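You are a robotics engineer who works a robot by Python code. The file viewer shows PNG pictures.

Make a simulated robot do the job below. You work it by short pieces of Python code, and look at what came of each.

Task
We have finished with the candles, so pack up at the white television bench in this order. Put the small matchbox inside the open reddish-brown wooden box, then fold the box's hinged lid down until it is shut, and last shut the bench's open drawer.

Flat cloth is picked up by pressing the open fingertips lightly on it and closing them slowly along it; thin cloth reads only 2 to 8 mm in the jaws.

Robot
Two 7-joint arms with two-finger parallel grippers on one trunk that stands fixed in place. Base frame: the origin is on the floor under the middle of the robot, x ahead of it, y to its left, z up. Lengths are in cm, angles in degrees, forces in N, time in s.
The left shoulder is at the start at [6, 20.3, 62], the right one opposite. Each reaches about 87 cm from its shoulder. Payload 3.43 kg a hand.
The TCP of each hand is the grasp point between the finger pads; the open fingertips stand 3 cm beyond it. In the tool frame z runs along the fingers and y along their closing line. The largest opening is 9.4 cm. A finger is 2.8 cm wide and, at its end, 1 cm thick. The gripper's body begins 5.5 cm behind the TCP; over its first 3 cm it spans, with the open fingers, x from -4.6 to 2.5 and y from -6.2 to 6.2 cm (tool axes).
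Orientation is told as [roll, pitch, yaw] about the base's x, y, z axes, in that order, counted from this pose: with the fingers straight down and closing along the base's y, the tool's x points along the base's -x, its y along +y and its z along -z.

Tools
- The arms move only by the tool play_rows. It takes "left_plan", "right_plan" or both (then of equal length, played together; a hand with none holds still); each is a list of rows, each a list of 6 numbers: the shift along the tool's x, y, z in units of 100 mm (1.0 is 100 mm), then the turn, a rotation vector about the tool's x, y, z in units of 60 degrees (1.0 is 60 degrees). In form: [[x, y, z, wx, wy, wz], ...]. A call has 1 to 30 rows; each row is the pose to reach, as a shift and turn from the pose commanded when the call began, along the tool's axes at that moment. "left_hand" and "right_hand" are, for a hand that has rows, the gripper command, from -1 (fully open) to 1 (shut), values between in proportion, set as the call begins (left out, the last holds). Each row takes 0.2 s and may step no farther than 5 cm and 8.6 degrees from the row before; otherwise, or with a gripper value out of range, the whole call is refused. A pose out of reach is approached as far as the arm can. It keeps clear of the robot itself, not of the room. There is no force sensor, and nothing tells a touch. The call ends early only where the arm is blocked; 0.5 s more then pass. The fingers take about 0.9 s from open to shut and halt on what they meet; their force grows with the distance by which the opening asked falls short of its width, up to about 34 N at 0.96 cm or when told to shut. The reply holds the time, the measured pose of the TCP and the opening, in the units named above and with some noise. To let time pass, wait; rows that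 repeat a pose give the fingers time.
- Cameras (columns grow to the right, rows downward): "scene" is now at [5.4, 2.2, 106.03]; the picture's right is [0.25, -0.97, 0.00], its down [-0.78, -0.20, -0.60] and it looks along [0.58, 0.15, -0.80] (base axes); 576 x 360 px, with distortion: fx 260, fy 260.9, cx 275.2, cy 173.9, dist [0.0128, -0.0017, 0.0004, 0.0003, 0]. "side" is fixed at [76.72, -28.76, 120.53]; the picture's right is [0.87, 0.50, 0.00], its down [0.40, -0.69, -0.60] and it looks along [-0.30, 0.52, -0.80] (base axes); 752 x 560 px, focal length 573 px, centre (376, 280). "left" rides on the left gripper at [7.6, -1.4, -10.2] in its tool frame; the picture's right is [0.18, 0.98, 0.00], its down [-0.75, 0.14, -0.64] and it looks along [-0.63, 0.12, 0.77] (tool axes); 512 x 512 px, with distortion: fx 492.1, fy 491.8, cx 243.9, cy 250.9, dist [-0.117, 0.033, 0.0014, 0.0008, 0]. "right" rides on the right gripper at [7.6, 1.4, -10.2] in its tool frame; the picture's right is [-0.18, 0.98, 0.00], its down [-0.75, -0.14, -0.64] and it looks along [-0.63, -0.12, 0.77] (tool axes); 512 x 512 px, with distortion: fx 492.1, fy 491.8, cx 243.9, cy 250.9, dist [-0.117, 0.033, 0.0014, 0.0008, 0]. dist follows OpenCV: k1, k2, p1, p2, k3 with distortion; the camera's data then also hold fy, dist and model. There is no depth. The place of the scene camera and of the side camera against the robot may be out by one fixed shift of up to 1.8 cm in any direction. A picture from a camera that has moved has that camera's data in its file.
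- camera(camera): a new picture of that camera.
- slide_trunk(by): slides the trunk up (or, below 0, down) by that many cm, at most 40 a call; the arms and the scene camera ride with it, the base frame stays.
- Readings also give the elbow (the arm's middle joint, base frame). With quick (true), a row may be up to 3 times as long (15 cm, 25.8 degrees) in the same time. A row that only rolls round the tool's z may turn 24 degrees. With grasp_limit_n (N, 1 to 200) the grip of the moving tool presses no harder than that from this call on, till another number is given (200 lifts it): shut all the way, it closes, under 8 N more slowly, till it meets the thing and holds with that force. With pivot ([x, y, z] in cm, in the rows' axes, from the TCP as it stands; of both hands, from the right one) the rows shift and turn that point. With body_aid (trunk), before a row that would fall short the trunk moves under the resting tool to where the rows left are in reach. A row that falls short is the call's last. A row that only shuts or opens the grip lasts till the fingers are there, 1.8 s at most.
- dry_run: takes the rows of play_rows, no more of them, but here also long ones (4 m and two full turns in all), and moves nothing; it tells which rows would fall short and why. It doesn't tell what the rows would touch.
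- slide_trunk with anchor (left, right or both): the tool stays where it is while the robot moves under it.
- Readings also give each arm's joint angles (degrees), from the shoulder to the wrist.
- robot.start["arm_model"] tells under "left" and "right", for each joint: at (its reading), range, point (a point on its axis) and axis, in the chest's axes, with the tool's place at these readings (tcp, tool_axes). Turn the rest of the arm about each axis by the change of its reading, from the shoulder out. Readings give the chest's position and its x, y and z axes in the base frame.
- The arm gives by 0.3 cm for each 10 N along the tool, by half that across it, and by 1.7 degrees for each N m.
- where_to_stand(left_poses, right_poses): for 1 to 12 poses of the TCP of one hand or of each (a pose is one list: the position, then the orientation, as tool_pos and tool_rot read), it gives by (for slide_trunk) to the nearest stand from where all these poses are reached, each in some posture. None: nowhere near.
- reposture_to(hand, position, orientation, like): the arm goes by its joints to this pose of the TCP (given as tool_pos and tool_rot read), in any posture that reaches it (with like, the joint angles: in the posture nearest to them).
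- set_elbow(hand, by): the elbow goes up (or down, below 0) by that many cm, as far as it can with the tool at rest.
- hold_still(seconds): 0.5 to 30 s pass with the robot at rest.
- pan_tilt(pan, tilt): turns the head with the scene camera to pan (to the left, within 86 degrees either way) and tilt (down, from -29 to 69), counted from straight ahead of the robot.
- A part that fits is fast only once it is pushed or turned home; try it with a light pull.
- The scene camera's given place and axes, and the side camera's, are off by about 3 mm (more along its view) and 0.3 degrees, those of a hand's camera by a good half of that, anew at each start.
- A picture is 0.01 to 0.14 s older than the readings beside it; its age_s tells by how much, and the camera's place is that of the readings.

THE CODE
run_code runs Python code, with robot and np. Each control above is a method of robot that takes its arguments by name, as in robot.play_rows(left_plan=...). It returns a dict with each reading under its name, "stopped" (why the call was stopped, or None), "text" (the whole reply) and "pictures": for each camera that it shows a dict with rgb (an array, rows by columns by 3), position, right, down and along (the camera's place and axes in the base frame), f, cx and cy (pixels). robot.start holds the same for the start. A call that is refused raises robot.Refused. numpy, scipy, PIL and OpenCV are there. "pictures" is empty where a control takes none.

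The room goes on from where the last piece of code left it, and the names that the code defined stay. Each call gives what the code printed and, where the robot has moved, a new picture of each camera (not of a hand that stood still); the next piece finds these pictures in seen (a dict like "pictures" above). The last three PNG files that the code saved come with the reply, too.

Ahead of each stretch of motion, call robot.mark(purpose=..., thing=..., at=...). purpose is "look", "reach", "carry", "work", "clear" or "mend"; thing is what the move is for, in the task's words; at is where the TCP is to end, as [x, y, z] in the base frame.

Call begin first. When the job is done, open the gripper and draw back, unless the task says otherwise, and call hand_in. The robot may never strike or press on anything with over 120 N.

Request:
begin()

```text
The code runs in /workdir/runs/start0.
t: 0.0
left_tool_pos: [45.2, 32.92, 78.58]
left_tool_rot: [0.1, 0.2, 0.0]
left_opening: 9.4
left_joint angles: [-0.6, 6.8, 1.0, 79.4, -20.2, 94.0, 0.2]
left_elbow: [13.36, 31.76, 93.59]
right_tool_pos: [44.25, -8.38, 80.94]
right_tool_rot: [0.0, 0.2, 0.0]
right_opening: 9.41
right_joint angles: [-27.9, 17.1, 6.8, 77.0, -18.6, 97.4, 34.0]
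right_elbow: [17.62, -24.58, 94.18]
trunk travel left (down, up): [-17.5, 7.5]
chest position: [0.18, -0.02, 62.02]
chest axes: [[1.0, 0.0002, -0.0021], [-0.0002, 1.0, -0.0006], [0.0021, 0.0006, 1.0]]
head pan, tilt: [14.6, 53.3]
at 0 s; pictures: scene, right, left, side
```

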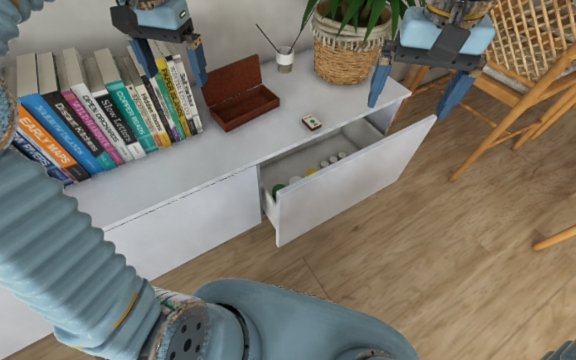

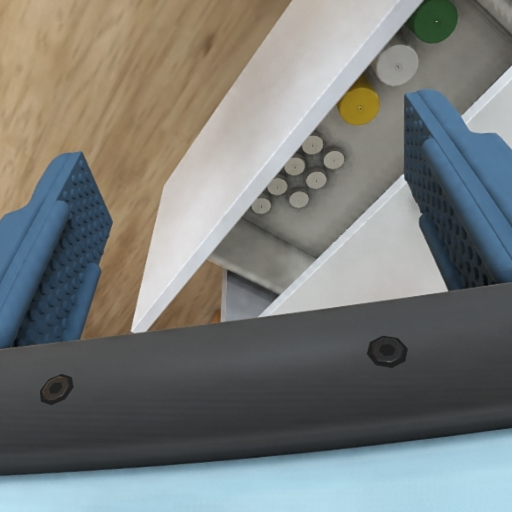

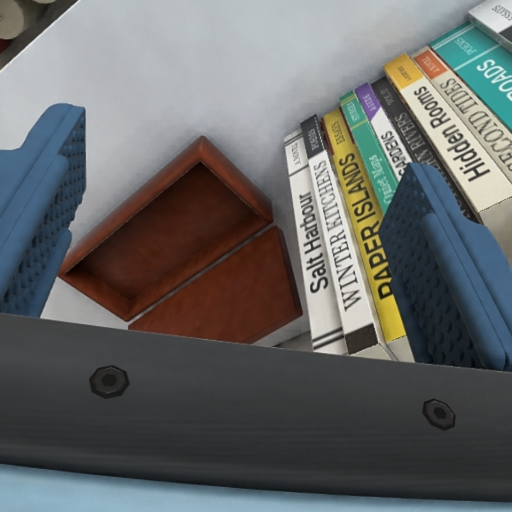

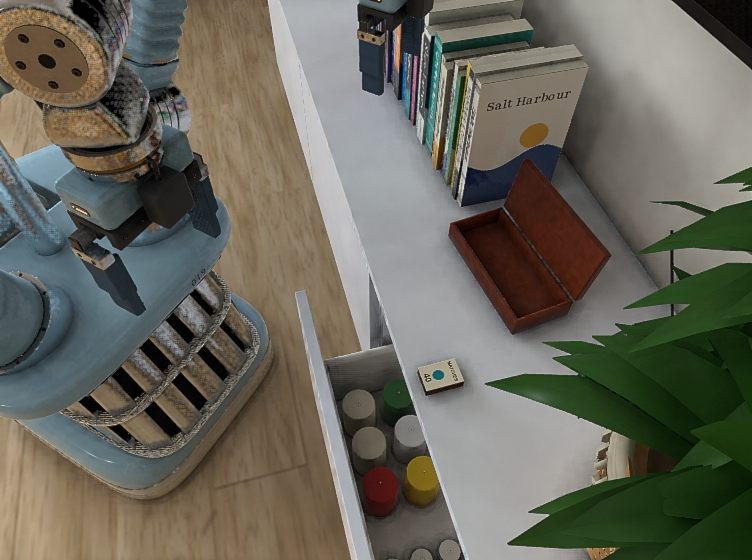

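```python
import numpy as np, cv2
from PIL import Image
S=robot.start
print(S.keys())
for k,v in S.items():
    if k not in('pictures','text'): print(k,v)
for c,p in S['pictures'].items():
    print(c,{k:(v if k!='rgb' else v.shape) for k,v in p.items()})
def crop(p,box,s,name):
    im=Image.fromarray(p['rgb'] if isinstance(p,dict) else p).crop(box)
    im=im.resize((im.width*s,im.height*s),Image.LANCZOS); im.save(name)
crop(S['pictures']['scene'],(170,20,450,260),4,'a.png')
crop(S['pictures']['side'],(380,130,640,420),4,'b.png')
```

```text
dict_keys(['stopped', 'text', 't', 'left_tool_pos', 'left_tool_rot', 'left_opening', 'left_joint angles', 'left_elbow', 'right_tool_pos', 'right_tool_rot', 'right_opening', 'right_joint angles', 'right_elbow', 'trunk travel left (down, up)', 'chest position', 'chest axes', 'head pan, tilt', 'pictures', 'arm_model'])
stopped None
t 0.0
left_tool_pos [45.2, 32.92, 78.58]
left_tool_rot [0.1, 0.2, 0.0]
left_opening 9.4
left_joint angles [-0.6, 6.8, 1.0, 79.4, -20.2, 94.0, 0.2]
left_elbow [13.36, 31.76, 93.59]
right_tool_pos [44.25, -8.38, 80.94]
right_tool_rot [0.0, 0.2, 0.0]
right_opening 9.41
right_joint angles [-27.9, 17.1, 6.8, 77.0, -18.6, 97.4, 34.0]
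right_elbow [17.62, -24.58, 94.18]
trunk travel left (down, up) [-17.5, 7.5]
chest position [0.18, -0.02, 62.02]
chest axes [[1.0, 0.0002, -0.0021], [-0.0002, 1.0, -0.0006], [0.0021, 0.0006, 1.0]]
head pan, tilt [14.6, 53.3]
arm_model {'left': {'at': [-0.56, 6.82, 1.05, 79.43, -20.22, 94.01, 0.22], 'range': [[-129.0, 129.0], [-84.0, 118.0], [-147.0, 147.0], [2.0, 147.0], [-164.0, 164.0], [-115.0, 115.0], [-172.0, 172.0]], 'point': [[5.9, 14.7, -15.08], [5.87, 20.24, 0.13], [7.07, 23.73, 9.74], [13.5, 31.63, 31.81], [23.37, 32.85, 35.97], [44.85, 32.77, 37.54], [44.87, 32.78, 30.54]], 'axis': [[-0.0019, 0.3423, 0.9396], [0.0105, 0.9395, -0.3423], [-0.1168, -0.3388, -0.9336], [0.0286, 0.9385, -0.3442], [-0.9973, 0.0036, -0.073], [0.0036, 1.0, 0.0006], [-0.0032, -0.0006, 1.0]], 'slides': [False, False, False, False, False, False, False], 'tcp': [44.92, 32.79, 17.04], 'tool_axes': [[-1.0, -0.0002, -0.0032], [-0.0002, 1.0, 0.0006], [0.0032, 0.0006, -1.0]]}, 'right': {'at': [-27.88, 17.1, 6.8, 76.96, -18.57, 97.38, 33.99], 'range': [[-129.0, 129.0], [-84.0, 118.0], [-147.0, 147.0], [2.0, 147.0], [-164.0, 164.0], [-115.0, 115.0], [-172.0, 172.0]], 'point': [[5.9, -14.76, -15.1], [5.87, -20.32, 0.11], [8.53, -22.37, 9.84], [17.58, -24.91, 32.25], [26.19, -20.5, 37.01], [43.89, -8.56, 39.84], [43.91, -8.55, 32.84]], 'axis': [[0.0019, 0.3435, -0.9392], [-0.4683, 0.8301, 0.3026], [0.2579, -0.1992, 0.9454], [-0.565, 0.7626, 0.3148], [0.8217, 0.5546, 0.1313], [-0.5593, 0.8289, -0.0009], [0.003, 0.0009, -1.0]], 'slides': [False, False, False, False, False, False, False], 'tcp': [43.95, -8.54, 19.34], 'tool_axes': [[-1.0, -0.0003, -0.003], [-0.0003, 1.0, 0.0009], [0.003, 0.0009, -1.0]]}}
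scene {'position': array([  5.4 ,   2.2 , 106.03]), 'right': array([ 2.529e-01, -9.675e-01,  1.000e-04]), 'down': array([-0.7774, -0.2032, -0.5953]), 'along': array([ 0.576 ,  0.1505, -0.8035]), 'f': 260.0, 'cx': 275.2, 'cy': 173.9, 'fy': 260.9, 'dist': array([ 0.0128, -0.0017,  0.0004,  0.0003,  0.    ]), 'model': 'radial', 'age_s': 0.095, 'rgb': (360, 576, 3)}
right {'position': array([36.6 , -6.95, 91.43]), 'right': array([ 1.836e-01,  9.830e-01, -5.000e-04]), 'down': array([ 0.7541, -0.1406,  0.6415]), 'along': array([ 0.6305, -0.1182, -0.7672]), 'f': 492.1, 'cx': 243.9, 'cy': 250.9, 'fy': 491.8, 'dist': array([-0.117 ,  0.033 ,  0.0014,  0.0008,  0.    ]), 'model': 'radial', 'age_s': 0.085, 'rgb': (512, 512, 3)}
left {'position': array([37.57, 31.43, 88.78]), 'right': array([-1.841e-01,  9.829e-01,  1.000e-04]), 'down': array([0.7542, 0.1412, 0.6413]), 'along': array([ 0.6304,  0.1181, -0.7673]), 'f': 492.1, 'cx': 243.9, 'cy': 250.9, 'fy': 491.8, 'dist': array([-0.117 ,  0.033 ,  0.0014,  0.0008,  0.    ]), 'model': 'radial', 'age_s': 0.084, 'rgb': (512, 512, 3)}
side {'position': array([ 76.72, -28.76, 120.53]), 'right': array([0.8681, 0.4964, 0.    ]), 'down': array([ 0.3963, -0.6931, -0.6022]), 'along': array([-0.2989,  0.5228, -0.7984]), 'f': 573.3, 'cx': 376.0, 'cy': 280.0, 'age_s': 0.098, 'rgb': (560, 752, 3)}
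at 0 s; pictures: a.png, b.png
```

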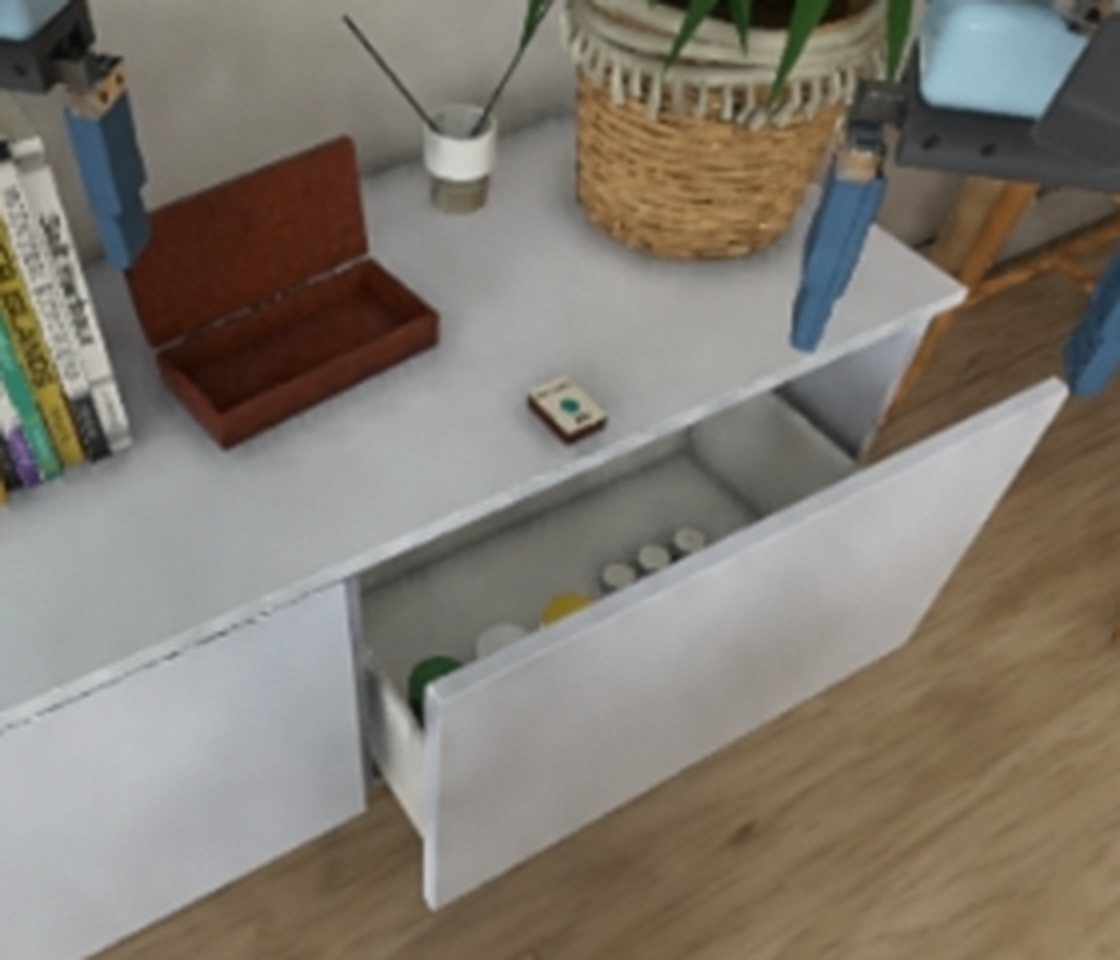

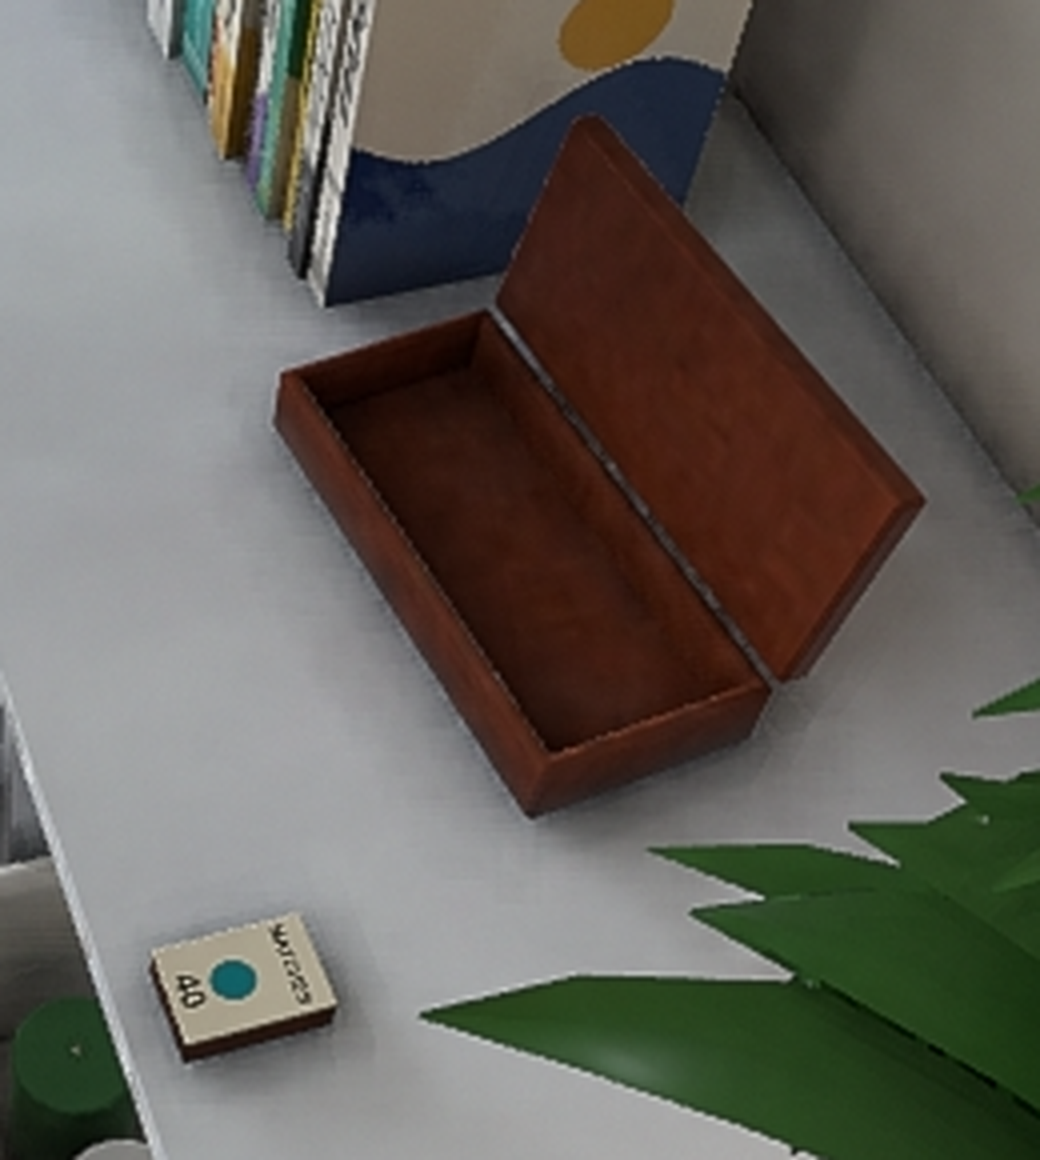

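```python
from scipy.spatial.transform import Rotation as Rot
np.set_printoptions(precision=2,suppress=True,linewidth=150)
def Kd(p):
    K=np.array([[p['f'],0,p['cx']],[0,p.get('fy',p['f']),p['cy']],[0,0,1.]])
    return K,np.array(p.get('dist',np.zeros(5)),float)
def RM(p): return np.array([p['right'],p['down'],p['along']],float)
def ray(p,uv):
    K,d=Kd(p)
    n=cv2.undistortPointsIter(np.array([[uv]],float),K,d,None,None,(cv2.TERM_CRITERIA_COUNT|cv2.TERM_CRITERIA_EPS,50,1e-10))[0,0]
    v=RM(p).T@np.array([n[0],n[1],1.]); return np.array(p['position'],float),v/np.linalg.norm(v)
def proj(p,X):
    K,d=Kd(p); X=np.atleast_2d(X).astype(float)
    Xc=(X-np.array(p['position']))@RM(p).T
    return cv2.projectPoints(Xc,np.zeros(3),np.zeros(3),K,d)[0][:,0]
def onz(p,uv,z):
    o,v=ray(p,uv); return o+v*(z-o[2])/v[2]
def tri(*obs):
    A=np.zeros((3,3));b=np.zeros(3);rs=[]
    for p,uv in obs:
        o,v=ray(p,uv);M=np.eye(3)-np.outer(v,v);A+=M;b+=M@o;rs.append((o,v))
    X=np.linalg.solve(A,b)
    return X,[round(float(np.linalg.norm(np.cross(X-o,v))),2) for o,v in rs]
P0=S['pictures']; sc,sd,lf,rt=P0['scene'],P0['side'],P0['left'],P0['right']
A=lambda x,y:(170+x/4-.5,20+y/4-.5)
B=lambda x,y:(380+x/4-.5,130+y/4-.5)
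pts={
'box front-left top':[(sc,A(221,416)),(sd,B(283,374)),(lf,(202,137))],
'box front-right top':[(sc,A(438,313)),(sd,B(543,762)),(lf,(58,275))],
'box back-right top':[(sc,A(371,258)),(sd,B(770,688)),(lf,(127,321))],
'box back-left top':[(sc,A(157,355)),(sd,B(488,310)),(lf,(273,220))],
'box front-right bottom':[(sc,A(437,345)),(sd,B(531,817))],
'box front-left bottom':[(sc,A(226,447)),(sd,B(275,420))],
'lid top right':[(sc,A(350,138)),(sd,B(915,498))],
'lid top left':[(sd,B(582,117)),(lf,(302,314))],
'match c1':[(sc,A(528,392)),(sd,B(298,913))],
'match c2':[(sc,A(566,374)),(sd,B(335,1005))],
'match c3':[(sc,A(607,414)),(sd,B(186,1045))],
'match c4':[(sc,A(569,433)),(sd,B(152,952))],
'drawer top left':[(sc,A(432,688)),(sd,(300,292))],
'drawer top right':[(sc,A(1060,383)),(rt,(138,331))],
}
for k,o in pts.items(): print(k,*tri(*o))
crop(lf,(30,100,350,370),3,'a.png')
crop(sd,(270,260,500,560),4,'b.png')
crop(rt,(100,0,512,360),3,'c.png')
```

```text
box front-left top [56.23 31.05 53.48] [0.66, 0.2, 0.64]
box front-right top [72.32 18.83 53.71] [0.39, 0.47, 0.69]
box back-right top [78.04 25.94 53.59] [0.25, 0.39, 0.49]
box back-left top [62.14 38.35 53.59] [0.15, 0.34, 0.45]
box front-right bottom [72.2  18.4  50.64] [0.07, 0.07]
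box front-left bottom [56.28 30.61 51.1 ] [0.1, 0.1]
lid top right [79.3  27.37 63.2 ] [0.03, 0.03]
lid top left [63.42 40.4  63.08] [0.58, 0.58]
match c1 [66.85  9.88 52.11] [0.04, 0.04]
match c2 [69.41  7.34 52.25] [0.11, 0.11]
match c3 [65.79  3.6  52.22] [0.09, 0.09]
match c4 [63.23  6.08 52.1 ] [0.02, 0.02]
drawer top left [40.9  10.64 48.85] [0.27, 0.27]
drawer top right [ 84.01 -31.26  47.62] [0.75, 0.75]
at 0 s; pictures: a.png, b.png, c.png
```

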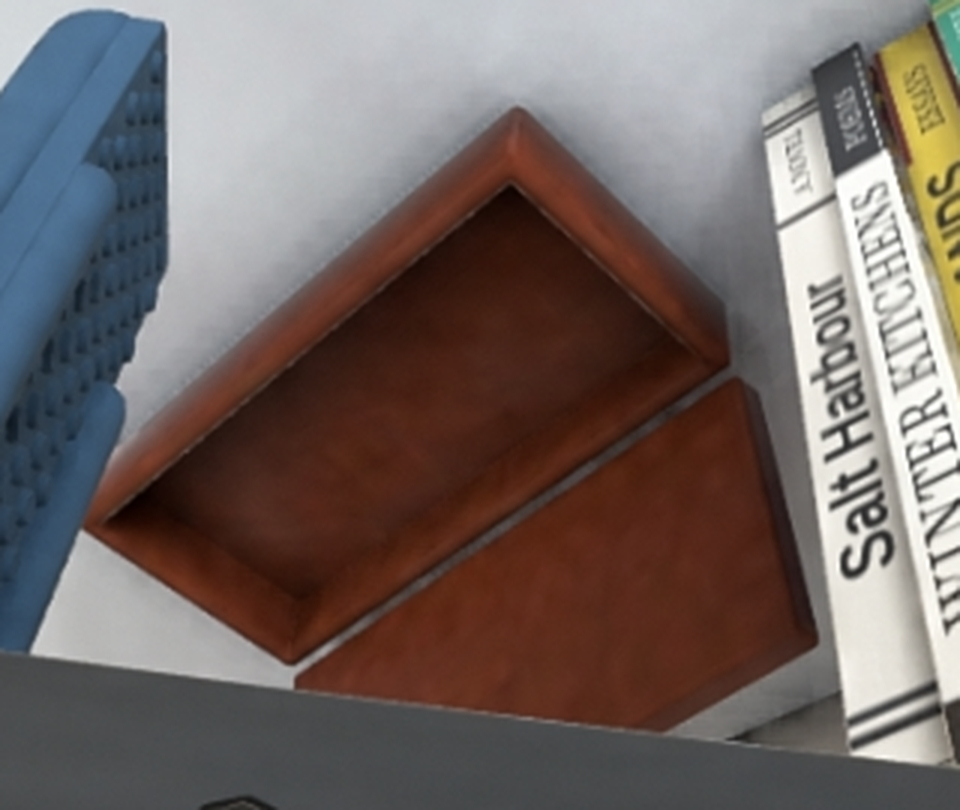

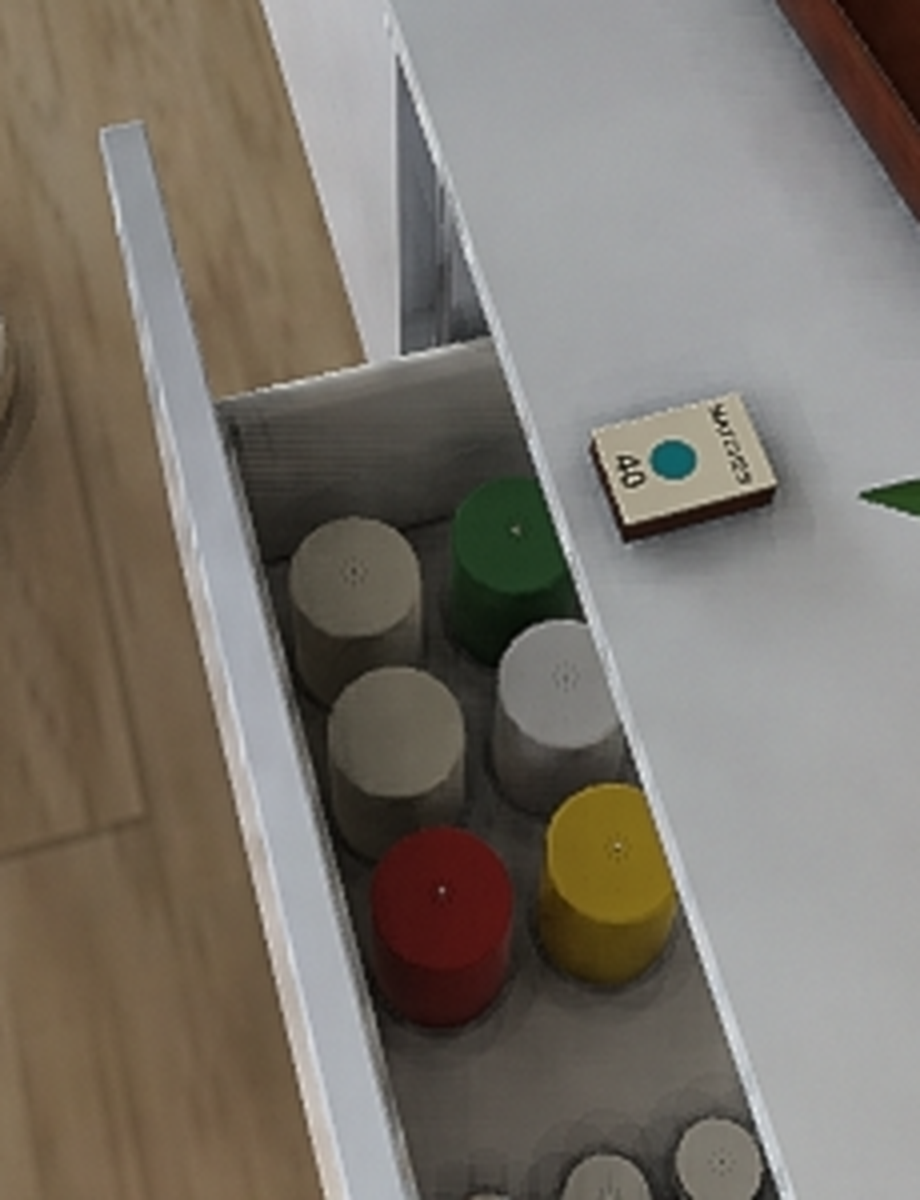

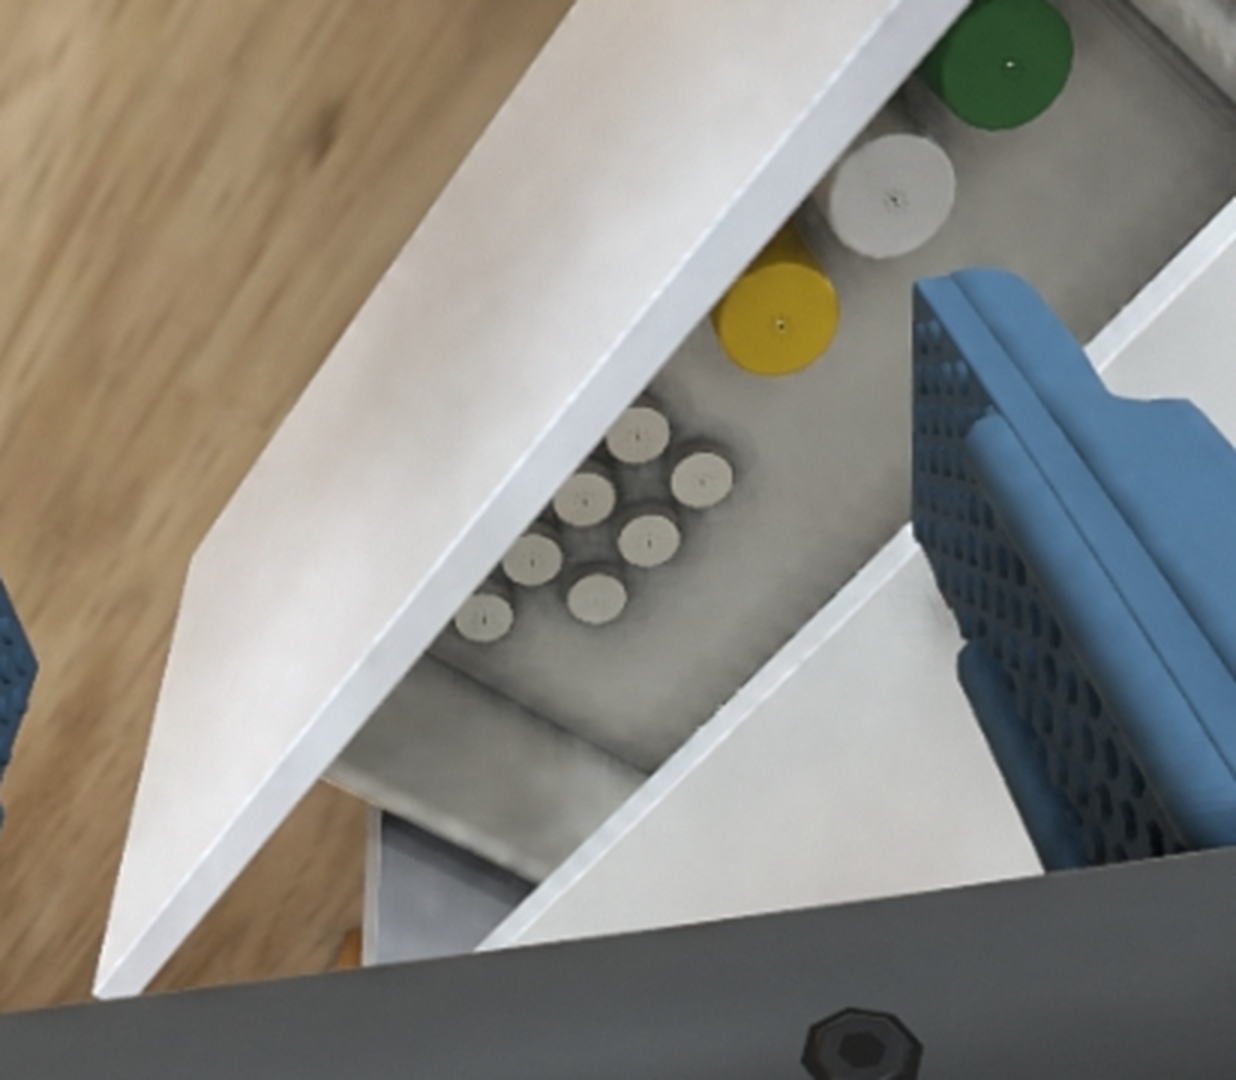

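```python
def avg(cam,n=6):
    ps=[robot.camera(camera=cam)['pictures'][cam] for _ in range(n)]
    p=dict(ps[-1]); p['rgb']=np.mean([q['rgb'].astype(float) for q in ps],0).round().astype(np.uint8)
    for k in('position','right','down','along'): p[k]=np.mean([q[k] for q in ps],0)
    return p
sc,sd,lf,rt=[avg(c) for c in('scene','side','left','right')]
R0=np.diag([-1.,1,-1])
def Rtool(rpy): return Rot.from_euler('xyz',rpy,degrees=True).as_matrix()@R0
def rpy_of(R): return Rot.from_matrix(R@R0.T).as_euler('xyz',degrees=True)
def overlay(p,box,s,name,pts=(),lines=(),gamma=1.0):
    im=Image.fromarray(p['rgb']).crop(box); im=np.array(im.resize((im.width*s,im.height*s),Image.BICUBIC))
    if gamma!=1: im=(255*(im/255.)**gamma).astype(np.uint8)
    f=lambda X:((proj(p,X)+.5-np.array(box[:2]))*s-.5)
    for X in pts:
        u=f(X)[0]; cv2.circle(im,(int(round(u[0])),int(round(u[1]))),3,(255,0,255),1)
    for L in lines:
        u=f(np.array(L)); cv2.polylines(im,[u.round().astype(np.int32)],False,(0,255,0),1)
    Image.fromarray(im).save(name)
def tips(pos,rpy,op):
    R=Rtool(rpy); out=[]
    for sg in(-1,1):
        out.append([np.array(pos)+R@np.array([x,sg*y,3]) for x,y in[(-1.4,op/2),(1.4,op/2),(1.4,op/2+1),(-1.4,op/2+1),(-1.4,op/2)]])
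    return out
L=tips(S['left_tool_pos'],S['left_tool_rot'],9.4)+tips(S['right_tool_pos'],S['right_tool_rot'],9.4)
overlay(sd,(60,0,420,340),3,'a.png',lines=L)
overlay(sc,(110,0,490,130),3,'b.png',lines=L)
overlay(rt,(0,0,512,512),2,'c.png',lines=L)
```

```text
at 0 s; pictures: a.png, b.png, c.png
```

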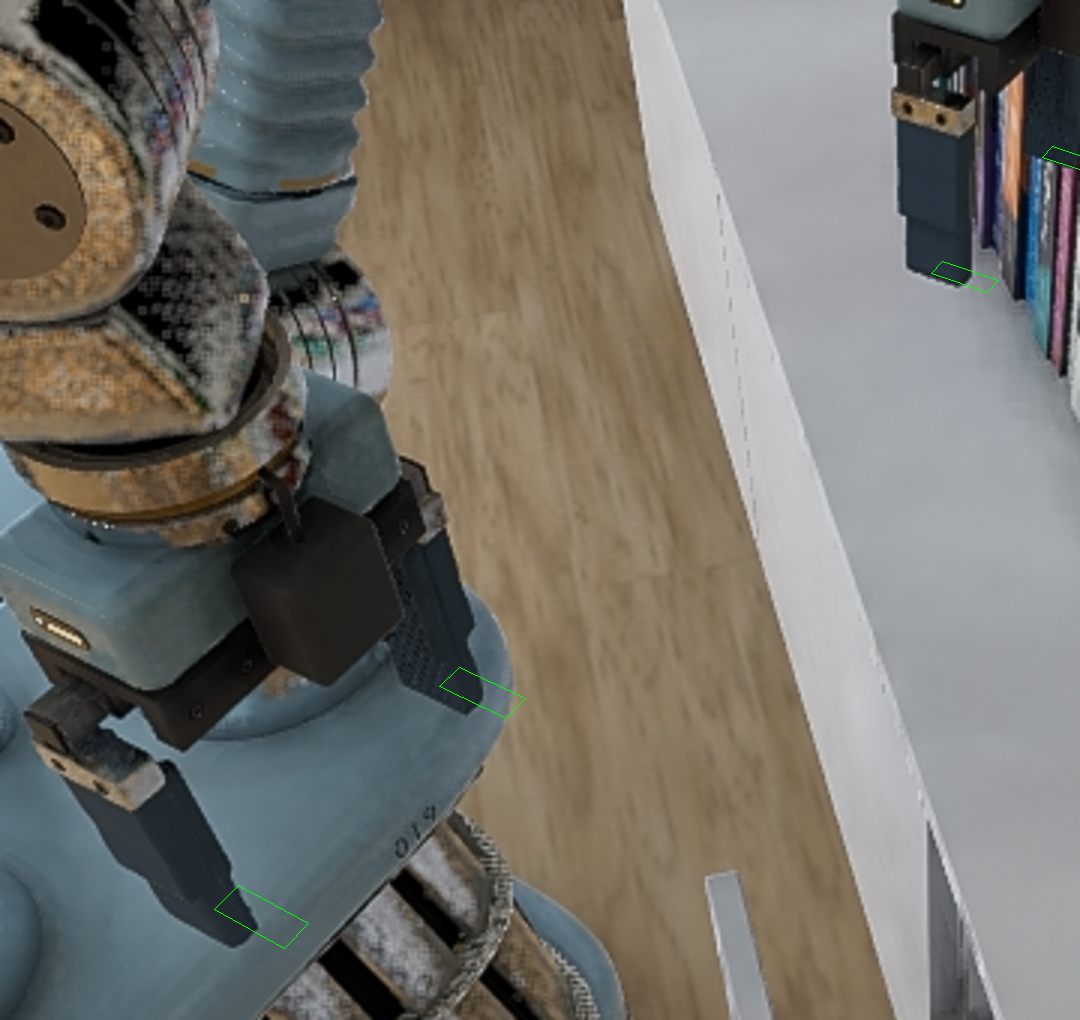

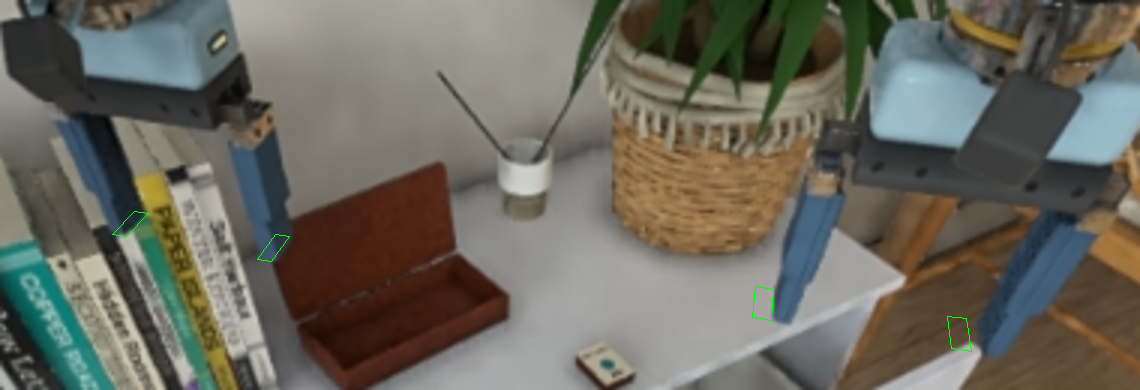

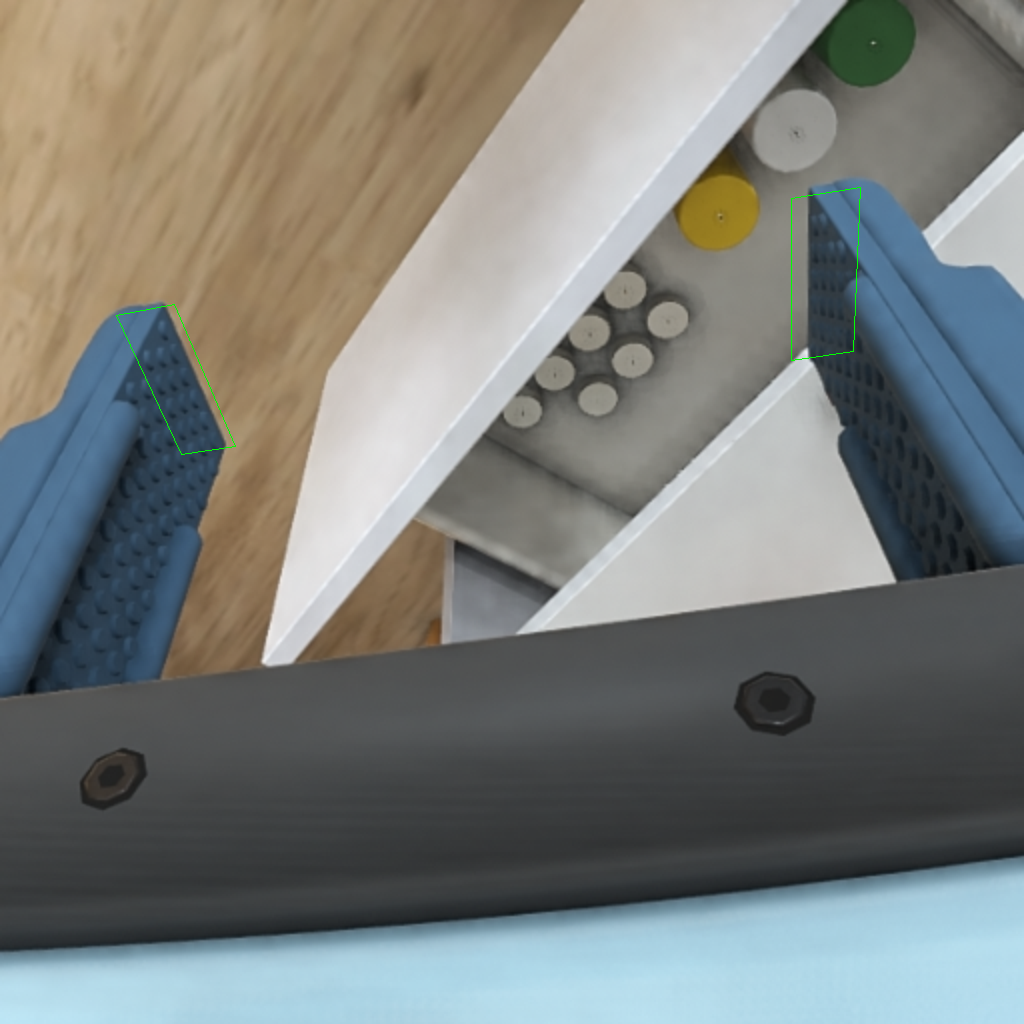

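```python
from scipy.optimize import least_squares
C=lambda box,s:(lambda x,y:(box[0]+(x+.5)/s-.5,box[1]+(y+.5)/s-.5))
a=C((60,0),3); b=C((110,0),3); lc=C((30,100),3); sdd=C((270,260),4); rc=C((100,0),3)
def tp(side,x,y,z=3): return np.array(S[side+'_tool_pos'])+Rtool(S[side+'_tool_rot'])@np.array([x,y,z])
known=[('side',tp('right',-1.35,-5.8),a(233,946)),('side',tp('right',-1.35,-4.85),a(257,928)),
('side',tp('right',-1.35,4.85),a(467,714)),('side',tp('right',-1.35,5.8),a(483,696)),('side',tp('left',-1.35,-5.8),a(958,288)),('side',tp('left',1.35,-5.8),a(908,268)),
('scene',tp('right',1.35,5.8),b(774,320)),('scene',tp('right',1.35,4.85),b(792,323)),('scene',tp('right',1.35,-4.85),b(981,354)),('scene',tp('right',1.35,-5.8),b(1001,357)),('scene',tp('left',1.35,-4.85),b(266,256))]
feat=[[('side',sdd(516,530)),('right',rc(1010,65))],[('side',sdd(566,678)),('right',rc(896,201))],[('side',sdd(618,848)),('right',rc(781,324))],
[('scene',A(224,412)),('side',B(297,375)),('left',lc(511,184))],
[('side',B(552,750)),('left',lc(104,524)),('scene',A(431,313))],
[('side',B(770,688)),('left',lc(290,662)),('scene',A(371,258))],
[('side',B(488,310)),('left',lc(729,364)),('scene',A(157,355))],
[('side',B(497,300)),('left',lc(738,378)),('scene',A(152,347))],
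[('side',B(783,680)),('left',lc(296,679)),('scene',A(368,252))],
[('scene',A(1060,380)),('right',rc(138,995))],
[('scene',A(1066,392)),('right',rc(95,993))],
[('scene',A(910,643)),('right',rc(192,560))],
]
cams={'scene':sc,'side':sd,'left':lf,'right':rt}
def mod(p,dp,dr):
    q=dict(p); q['position']=np.array(p['position'])+dp; M=Rot.from_rotvec(np.radians(dr)).as_matrix()
    for k in('right','down','along'): q[k]=M@np.array(p[k])
    return q
def build(x):
    sh=x[:3]; o={}
    for i,c in enumerate(cams):
        o[c]=mod(cams[c],x[3+6*i:6+6*i]+(sh if i<2 else 0),x[6+6*i:9+6*i])
    return o
X0=[tri(*[(cams[c],u) for c,u in f])[0] for f in feat]
def res(x):
    cs=build(x); r=[x[:3]/1.5]
    for i in range(4): r+= [x[3+6*i:6+6*i]/(.25 if i<2 else .12),x[6+6*i:9+6*i]/(.25 if i<2 else .15)]
    for c,X,u in known: r.append((proj(cs[c],X)[0]-u)/1.2)
    for j,f in enumerate(feat):
        for c,u in f: r.append((proj(cs[c],x[27+3*j:30+3*j])[0]-u)/.8)
    return np.concatenate(r)
sol=least_squares(res,np.concatenate([np.zeros(27),*X0]),loss='soft_l1')
print(sol.x[:3]);print(sol.x[3:27].reshape(4,6));print(sol.x[27:].reshape(-1,3));print(res(sol.x)[27:])
cs=build(sol.x)
for k,o in pts.items():
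    o2=[(cs['scene'] if p is P0['scene'] else cs['side'] if p is P0['side'] else None,u) for p,u in o]
    o2=[q for q in o2 if q[0] is not None]
    if len(o2)>1: print(k,*tri(*o2))
```

```text
[ 0.89  0.95 -0.63]
[[ 0.07  0.07 -0.1  -0.08 -0.02  0.05]
 [-0.05 -0.04  0.08  0.04  0.03  0.04]
 [-0.05  0.02 -0.02  0.01  0.06  0.06]
 [-0.01 -0.03  0.01 -0.06  0.   -0.05]]
[[ 57.79  15.01  23.58]
 [ 63.14   9.76  23.89]
 [ 68.48   4.2   23.79]
 [ 57.7   31.61  53.47]
 [ 72.79  19.98  53.35]
 [ 78.5   26.34  53.28]
 [ 62.73  38.84  53.2 ]
 [ 62.91  39.14  53.61]
 [ 78.82  26.62  53.71]
 [ 82.74 -28.94  48.92]
 [ 85.17 -32.18  46.22]
 [ 82.59 -31.13  13.17]]
[-0.13  1.27 -0.41 -0.22 -0.   -0.41  0.74 -0.67  0.15  0.25 -1.06  0.54 -0.66 -0.08 -0.64 -0.11  0.42 -0.16  0.34 -0.12 -0.3   0.98 -0.04  0.04
  0.04  0.01  0.13 -0.14 -0.15 -0.04 -0.2   0.2   0.24  0.06 -0.46  0.07  0.82 -0.23 -0.29 -0.29 -0.14  0.16 -0.    0.05 -0.37 -0.2  -0.3   0.08
  0.26  0.3   0.63  0.25  0.08 -0.08  0.06 -0.12  0.39 -0.21 -0.01 -0.16  0.12  0.05  0.76  0.28  0.16 -0.23  0.06 -0.2   0.83 -0.13 -4.28 -0.2
 -0.5   0.08  1.04  0.08  0.36 -0.09 -0.77 -0.23 -0.32  0.01]
box front-left top [57.15 31.41 53.52] [0.12, 0.12]
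box front-right top [72.72 19.29 53.48] [0.0, 0.0]
box back-right top [78.54 26.48 53.25] [0.07, 0.07]
box back-left top [62.71 38.94 53.12] [0.02, 0.02]
box front-right bottom [72.97 19.35 50.09] [0.06, 0.06]
box front-left bottom [57.05 31.51 50.59] [0.06, 0.06]
lid top right [80.07 28.34 62.6 ] [0.07, 0.07]
match c1 [67.63 10.84 51.56] [0.05, 0.05]
match c2 [70.19  8.31 51.7 ] [0.12, 0.12]
match c3 [66.58  4.58 51.68] [0.1, 0.1]
match c4 [64.01  7.04 51.56] [0.03, 0.03]
drawer top left [41.71 11.55 48.39] [0.28, 0.28]
at 0 s; pictures: none, as the robot has not moved
```

```python
XS=sol.x.copy()
def fix(p,c):
    i=list(cams).index(c); return mod(p,XS[3+6*i:6+6*i]+(XS[:3] if i<2 else 0),XS[6+6*i:9+6*i])
scf,sdf,lff,rtf=[cs[c] for c in('scene','side','left','right')]
overlay(scf,(0,20,240,260),5,'a.png')
overlay(sdf,(400,0,752,340),3,'b.png',gamma=.7)
overlay(scf,(240,80,450,260),6,'c.png')
```

```text
at 0 s; pictures: a.png, b.png, c.png
```

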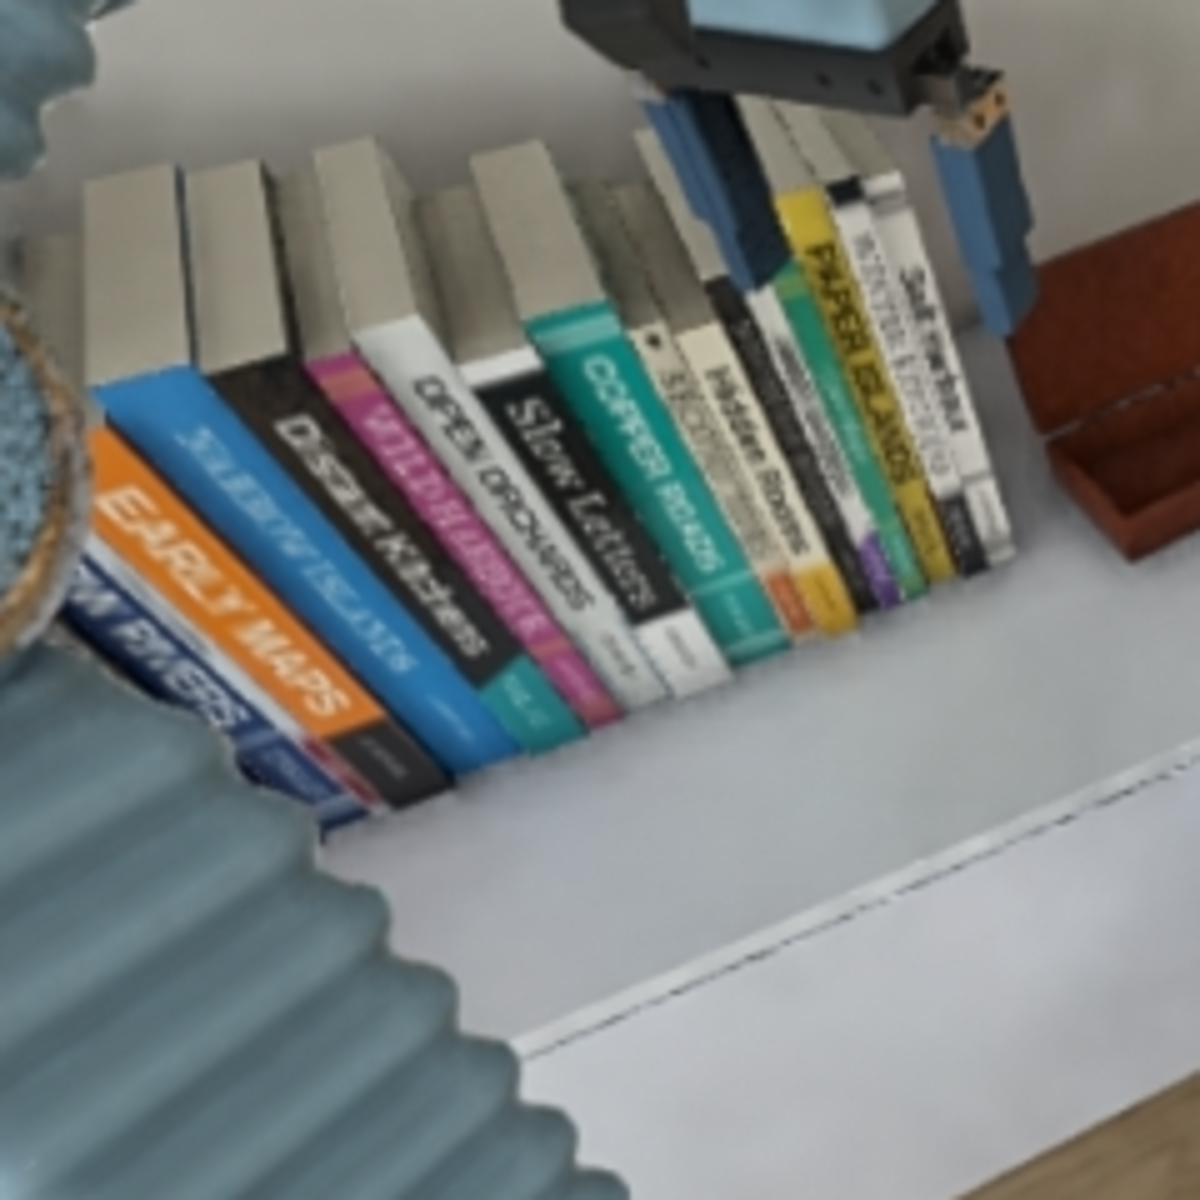

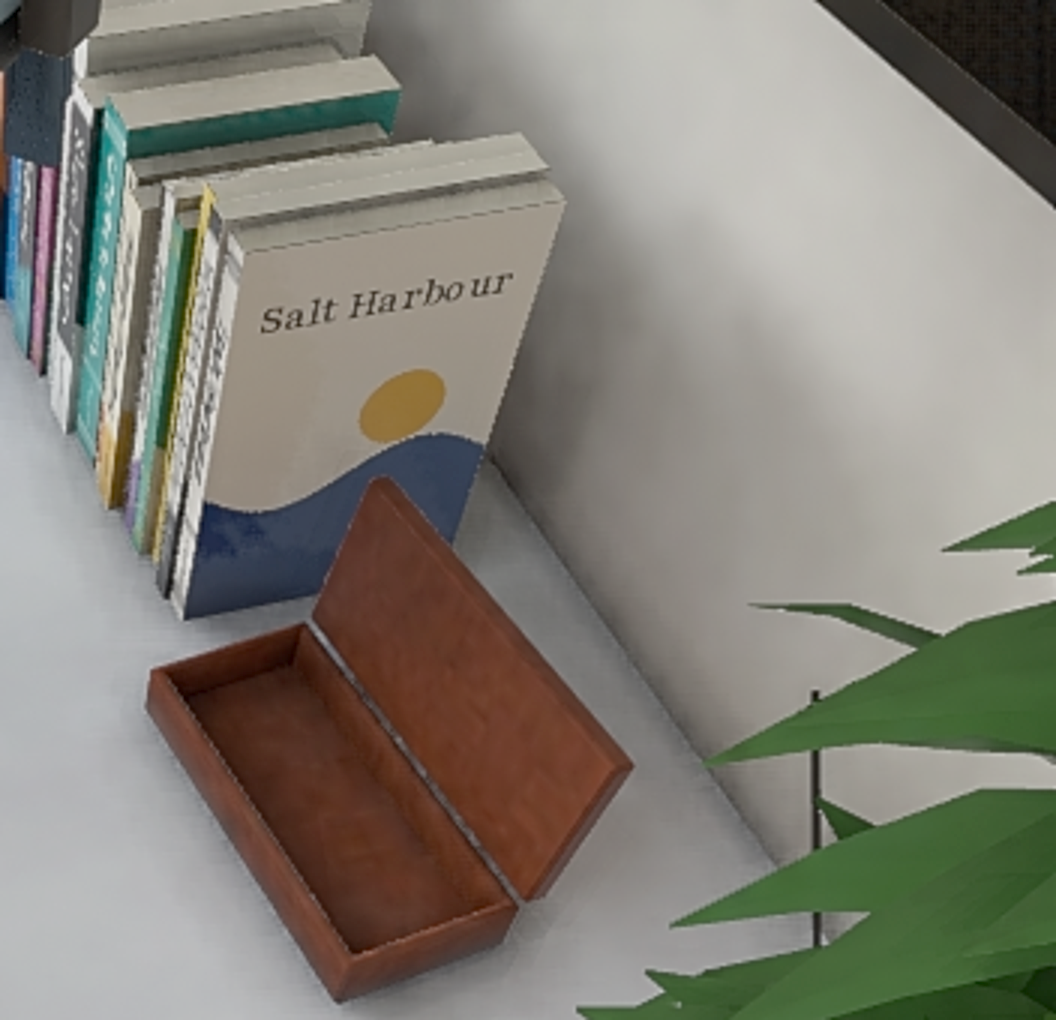

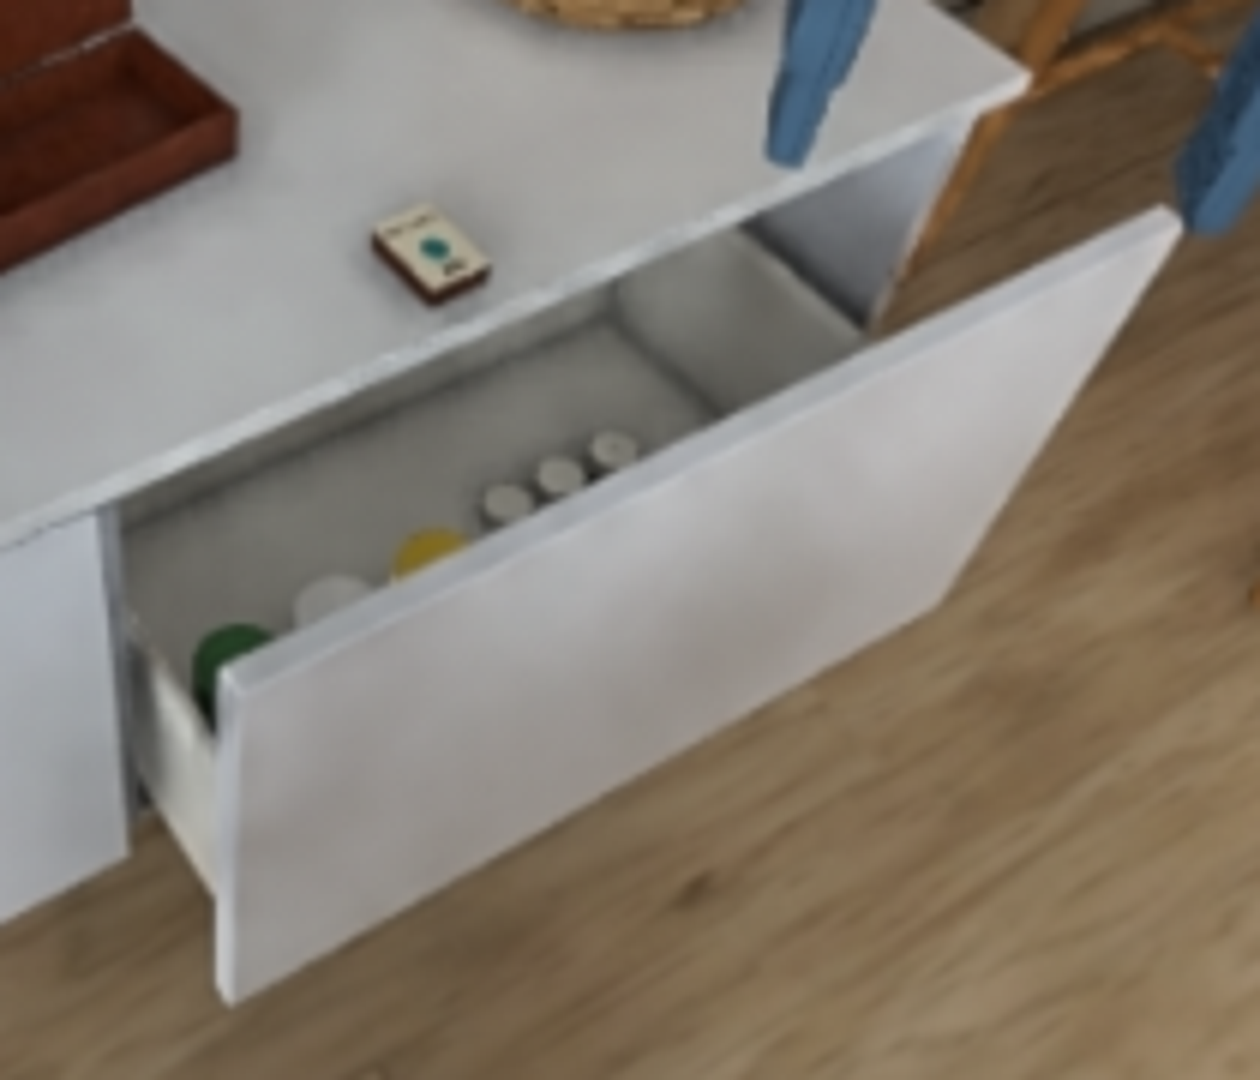

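```python
a=C((0,20),5); b=C((400,0),3); c=C((240,80),6)
print('book top front',*tri((scf,a(903,172)),(sdf,b(245,254))))
print('book bottom front',*tri((scf,a(1017,558)),(sdf,b(186,618)),(lff,lc(765,108))))
print('copper top front',*tri((scf,a(606,302)),(sdf,b(128,131))),'back',*tri((scf,a(541,140)),(sdf,b(401,90))))
print('stick tip',*tri((scf,A(346,17)),(sdf,b(815,691))))
ZT=50.1
print('wall',onz(sdf,b(493,458),ZT),onz(sdf,b(775,865),ZT))
E=[onz(scf,c(0,522),ZT),onz(scf,c(1028,74),ZT),onz(scf,a(512,1040),ZT),onz(sdf,sdd(395,10),ZT),onz(sdf,sdd(790,1190),ZT),onz(rtf,rc(500,945),ZT),onz(rtf,rc(1235,222),ZT),onz(rtf,rc(920,548),ZT),onz(sdf,(271,0),ZT)]
E=np.array(E);print(E)
u,s_,vt=np.linalg.svd(E[:,:2]-E[:,:2].mean(0)); d=vt[0]*np.sign(vt[0,0]); print('bench dir',np.degrees(np.arctan2(d[1],d[0])))
bu=np.array([d[0],d[1],0]); bn=np.array([-d[1],d[0],0]); print('edge n',E@bn,'u',E@bu)
for nm,o in {'dr TL back':[(scf,c(224,668)),(sdf,sdd(145,121))],'dr TL front':[(scf,c(240,697)),(sdf,sdd(101,130))],'dr TR front':[(scf,c(1185,226)),(rtf,rc(95,993))],'dr TR back':[(scf,c(1162,204)),(rtf,rc(133,998))],'dr BR':[(scf,c(938,604)),(rtf,rc(192,560))],'nb top':[(scf,c(98,513)),(sdf,sdd(391,48))]}.items():
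    X,e=tri(*o); print(nm,X,e,'n,u',X@bn,X@bu)
for z in(48,48.5,49):
    print(z,[ (round(X@bn,2),round(X@bu,2)) for X in[onz(scf,c(240,697),z),onz(sdf,sdd(101,130),z),onz(sdf,sdd(330,1195),z),onz(scf,c(1185,226),z),onz(rtf,rc(95,993),z),onz(rtf,rc(895,0),z)]])
def boxlines(cen,ang,L,W,z0,z1):
    u=np.array([np.cos(np.radians(ang)),np.sin(np.radians(ang)),0]); n=np.array([-u[1],u[0],0]); cen=np.array([cen[0],cen[1],0.])
    q=[cen+i*u*L/2+j*n*W/2 for i,j in[(-1,-1),(1,-1),(1,1),(-1,1),(-1,-1)]]
    Z=np.array([0,0,1.])
    return [[p+Z*z1 for p in q],[p+Z*z0 for p in q]]+[[p+Z*z0,p+Z*z1] for p in q[:4]]
L=boxlines((67.8,29.05),-38,20,9.4,ZT,53.35)+boxlines((67.1,7.69),-44,3.6,5.25,ZT,51.6)
overlay(sdf,(400,140,630,410),4,'a.png',lines=L,gamma=.7)
overlay(lff,(30,100,350,370),3,'b.png',lines=L,gamma=.7)
overlay(scf,(190,45,335,145),8,'c.png',lines=L,gamma=.7)
```

```text
book top front [56.08 38.49 73.82] [0.02, 0.02]
book bottom front [55.97 38.63 50.04] [0.1, 0.24, 0.16]
copper top front [45.9  47.79 72.1 ] [0.04, 0.04] back [56.54 58.39 72.18] [0.13, 0.13]
stick tip [85.31 29.81 68.87] [0.07, 0.07]
wall [66.68 60.63 50.1 ] [89.07 37.83 50.1 ]
[[ 45.87  23.42  50.1 ]
 [ 91.54 -22.64  50.1 ]
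 [ 21.21  47.85  50.1 ]
 [ 48.54  20.41  50.1 ]
 [ 79.48 -10.7   50.1 ]
 [ 81.12 -12.6   50.1 ]
 [ 54.98  13.23  50.1 ]
 [ 64.78   4.07  50.1 ]
 [-12.96  79.07  50.1 ]]
bench dir -44.46609888546535
edge n [48.84 47.97 49.01 48.57 48.04 47.83 47.95 48.28 47.35] u [ 16.33  81.19 -18.38  20.34  64.22  66.72  29.97  43.38 -64.64]
dr TL back [42.13 12.08 48.21] [0.06, 0.06] n,u 38.134216458597145 21.599503907753128
dr TL front [40.88 10.99 48.15] [0.02, 0.02] n,u 36.47833658289325 21.47031870090894
dr TR front [ 84.39 -31.83  46.96] [0.01, 0.01] n,u 36.39735555798149 82.5175551008646
dr TR back [ 81.37 -28.63  50.33] [0.18, 0.18] n,u 36.56841575633364 78.12132003927717
dr BR [ 82.99 -31.23  12.5 ] [0.05, 0.05] n,u 35.845929302805935 81.10386783227177
nb top [48.7  19.79 48.47] [0.0, 0.0] n,u 48.237918498808014 20.891513006870866
48 [(np.float64(36.57), np.float64(21.51)), (np.float64(36.47), np.float64(21.37)), (np.float64(35.66), np.float64(60.43)), (np.float64(35.86), np.float64(81.09)), (np.float64(36.03), np.float64(81.3)), (np.float64(36.27), np.float64(31.48))]
48.5 [(np.float64(36.31), np.float64(21.35)), (np.float64(36.45), np.float64(21.74)), (np.float64(35.65), np.float64(60.53)), (np.float64(35.61), np.float64(80.41)), (np.float64(35.86), np.float64(80.72)), (np.float64(36.09), np.float64(31.47))]
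49 [(np.float64(36.05), np.float64(21.18)), (np.float64(36.44), np.float64(22.12)), (np.float64(35.64), np.float64(60.63)), (np.float64(35.35), np.float64(79.72)), (np.float64(35.68), np.float64(80.14)), (np.float64(35.91), np.float64(31.47))]
at 0 s; pictures: a.png, b.png, c.png
```

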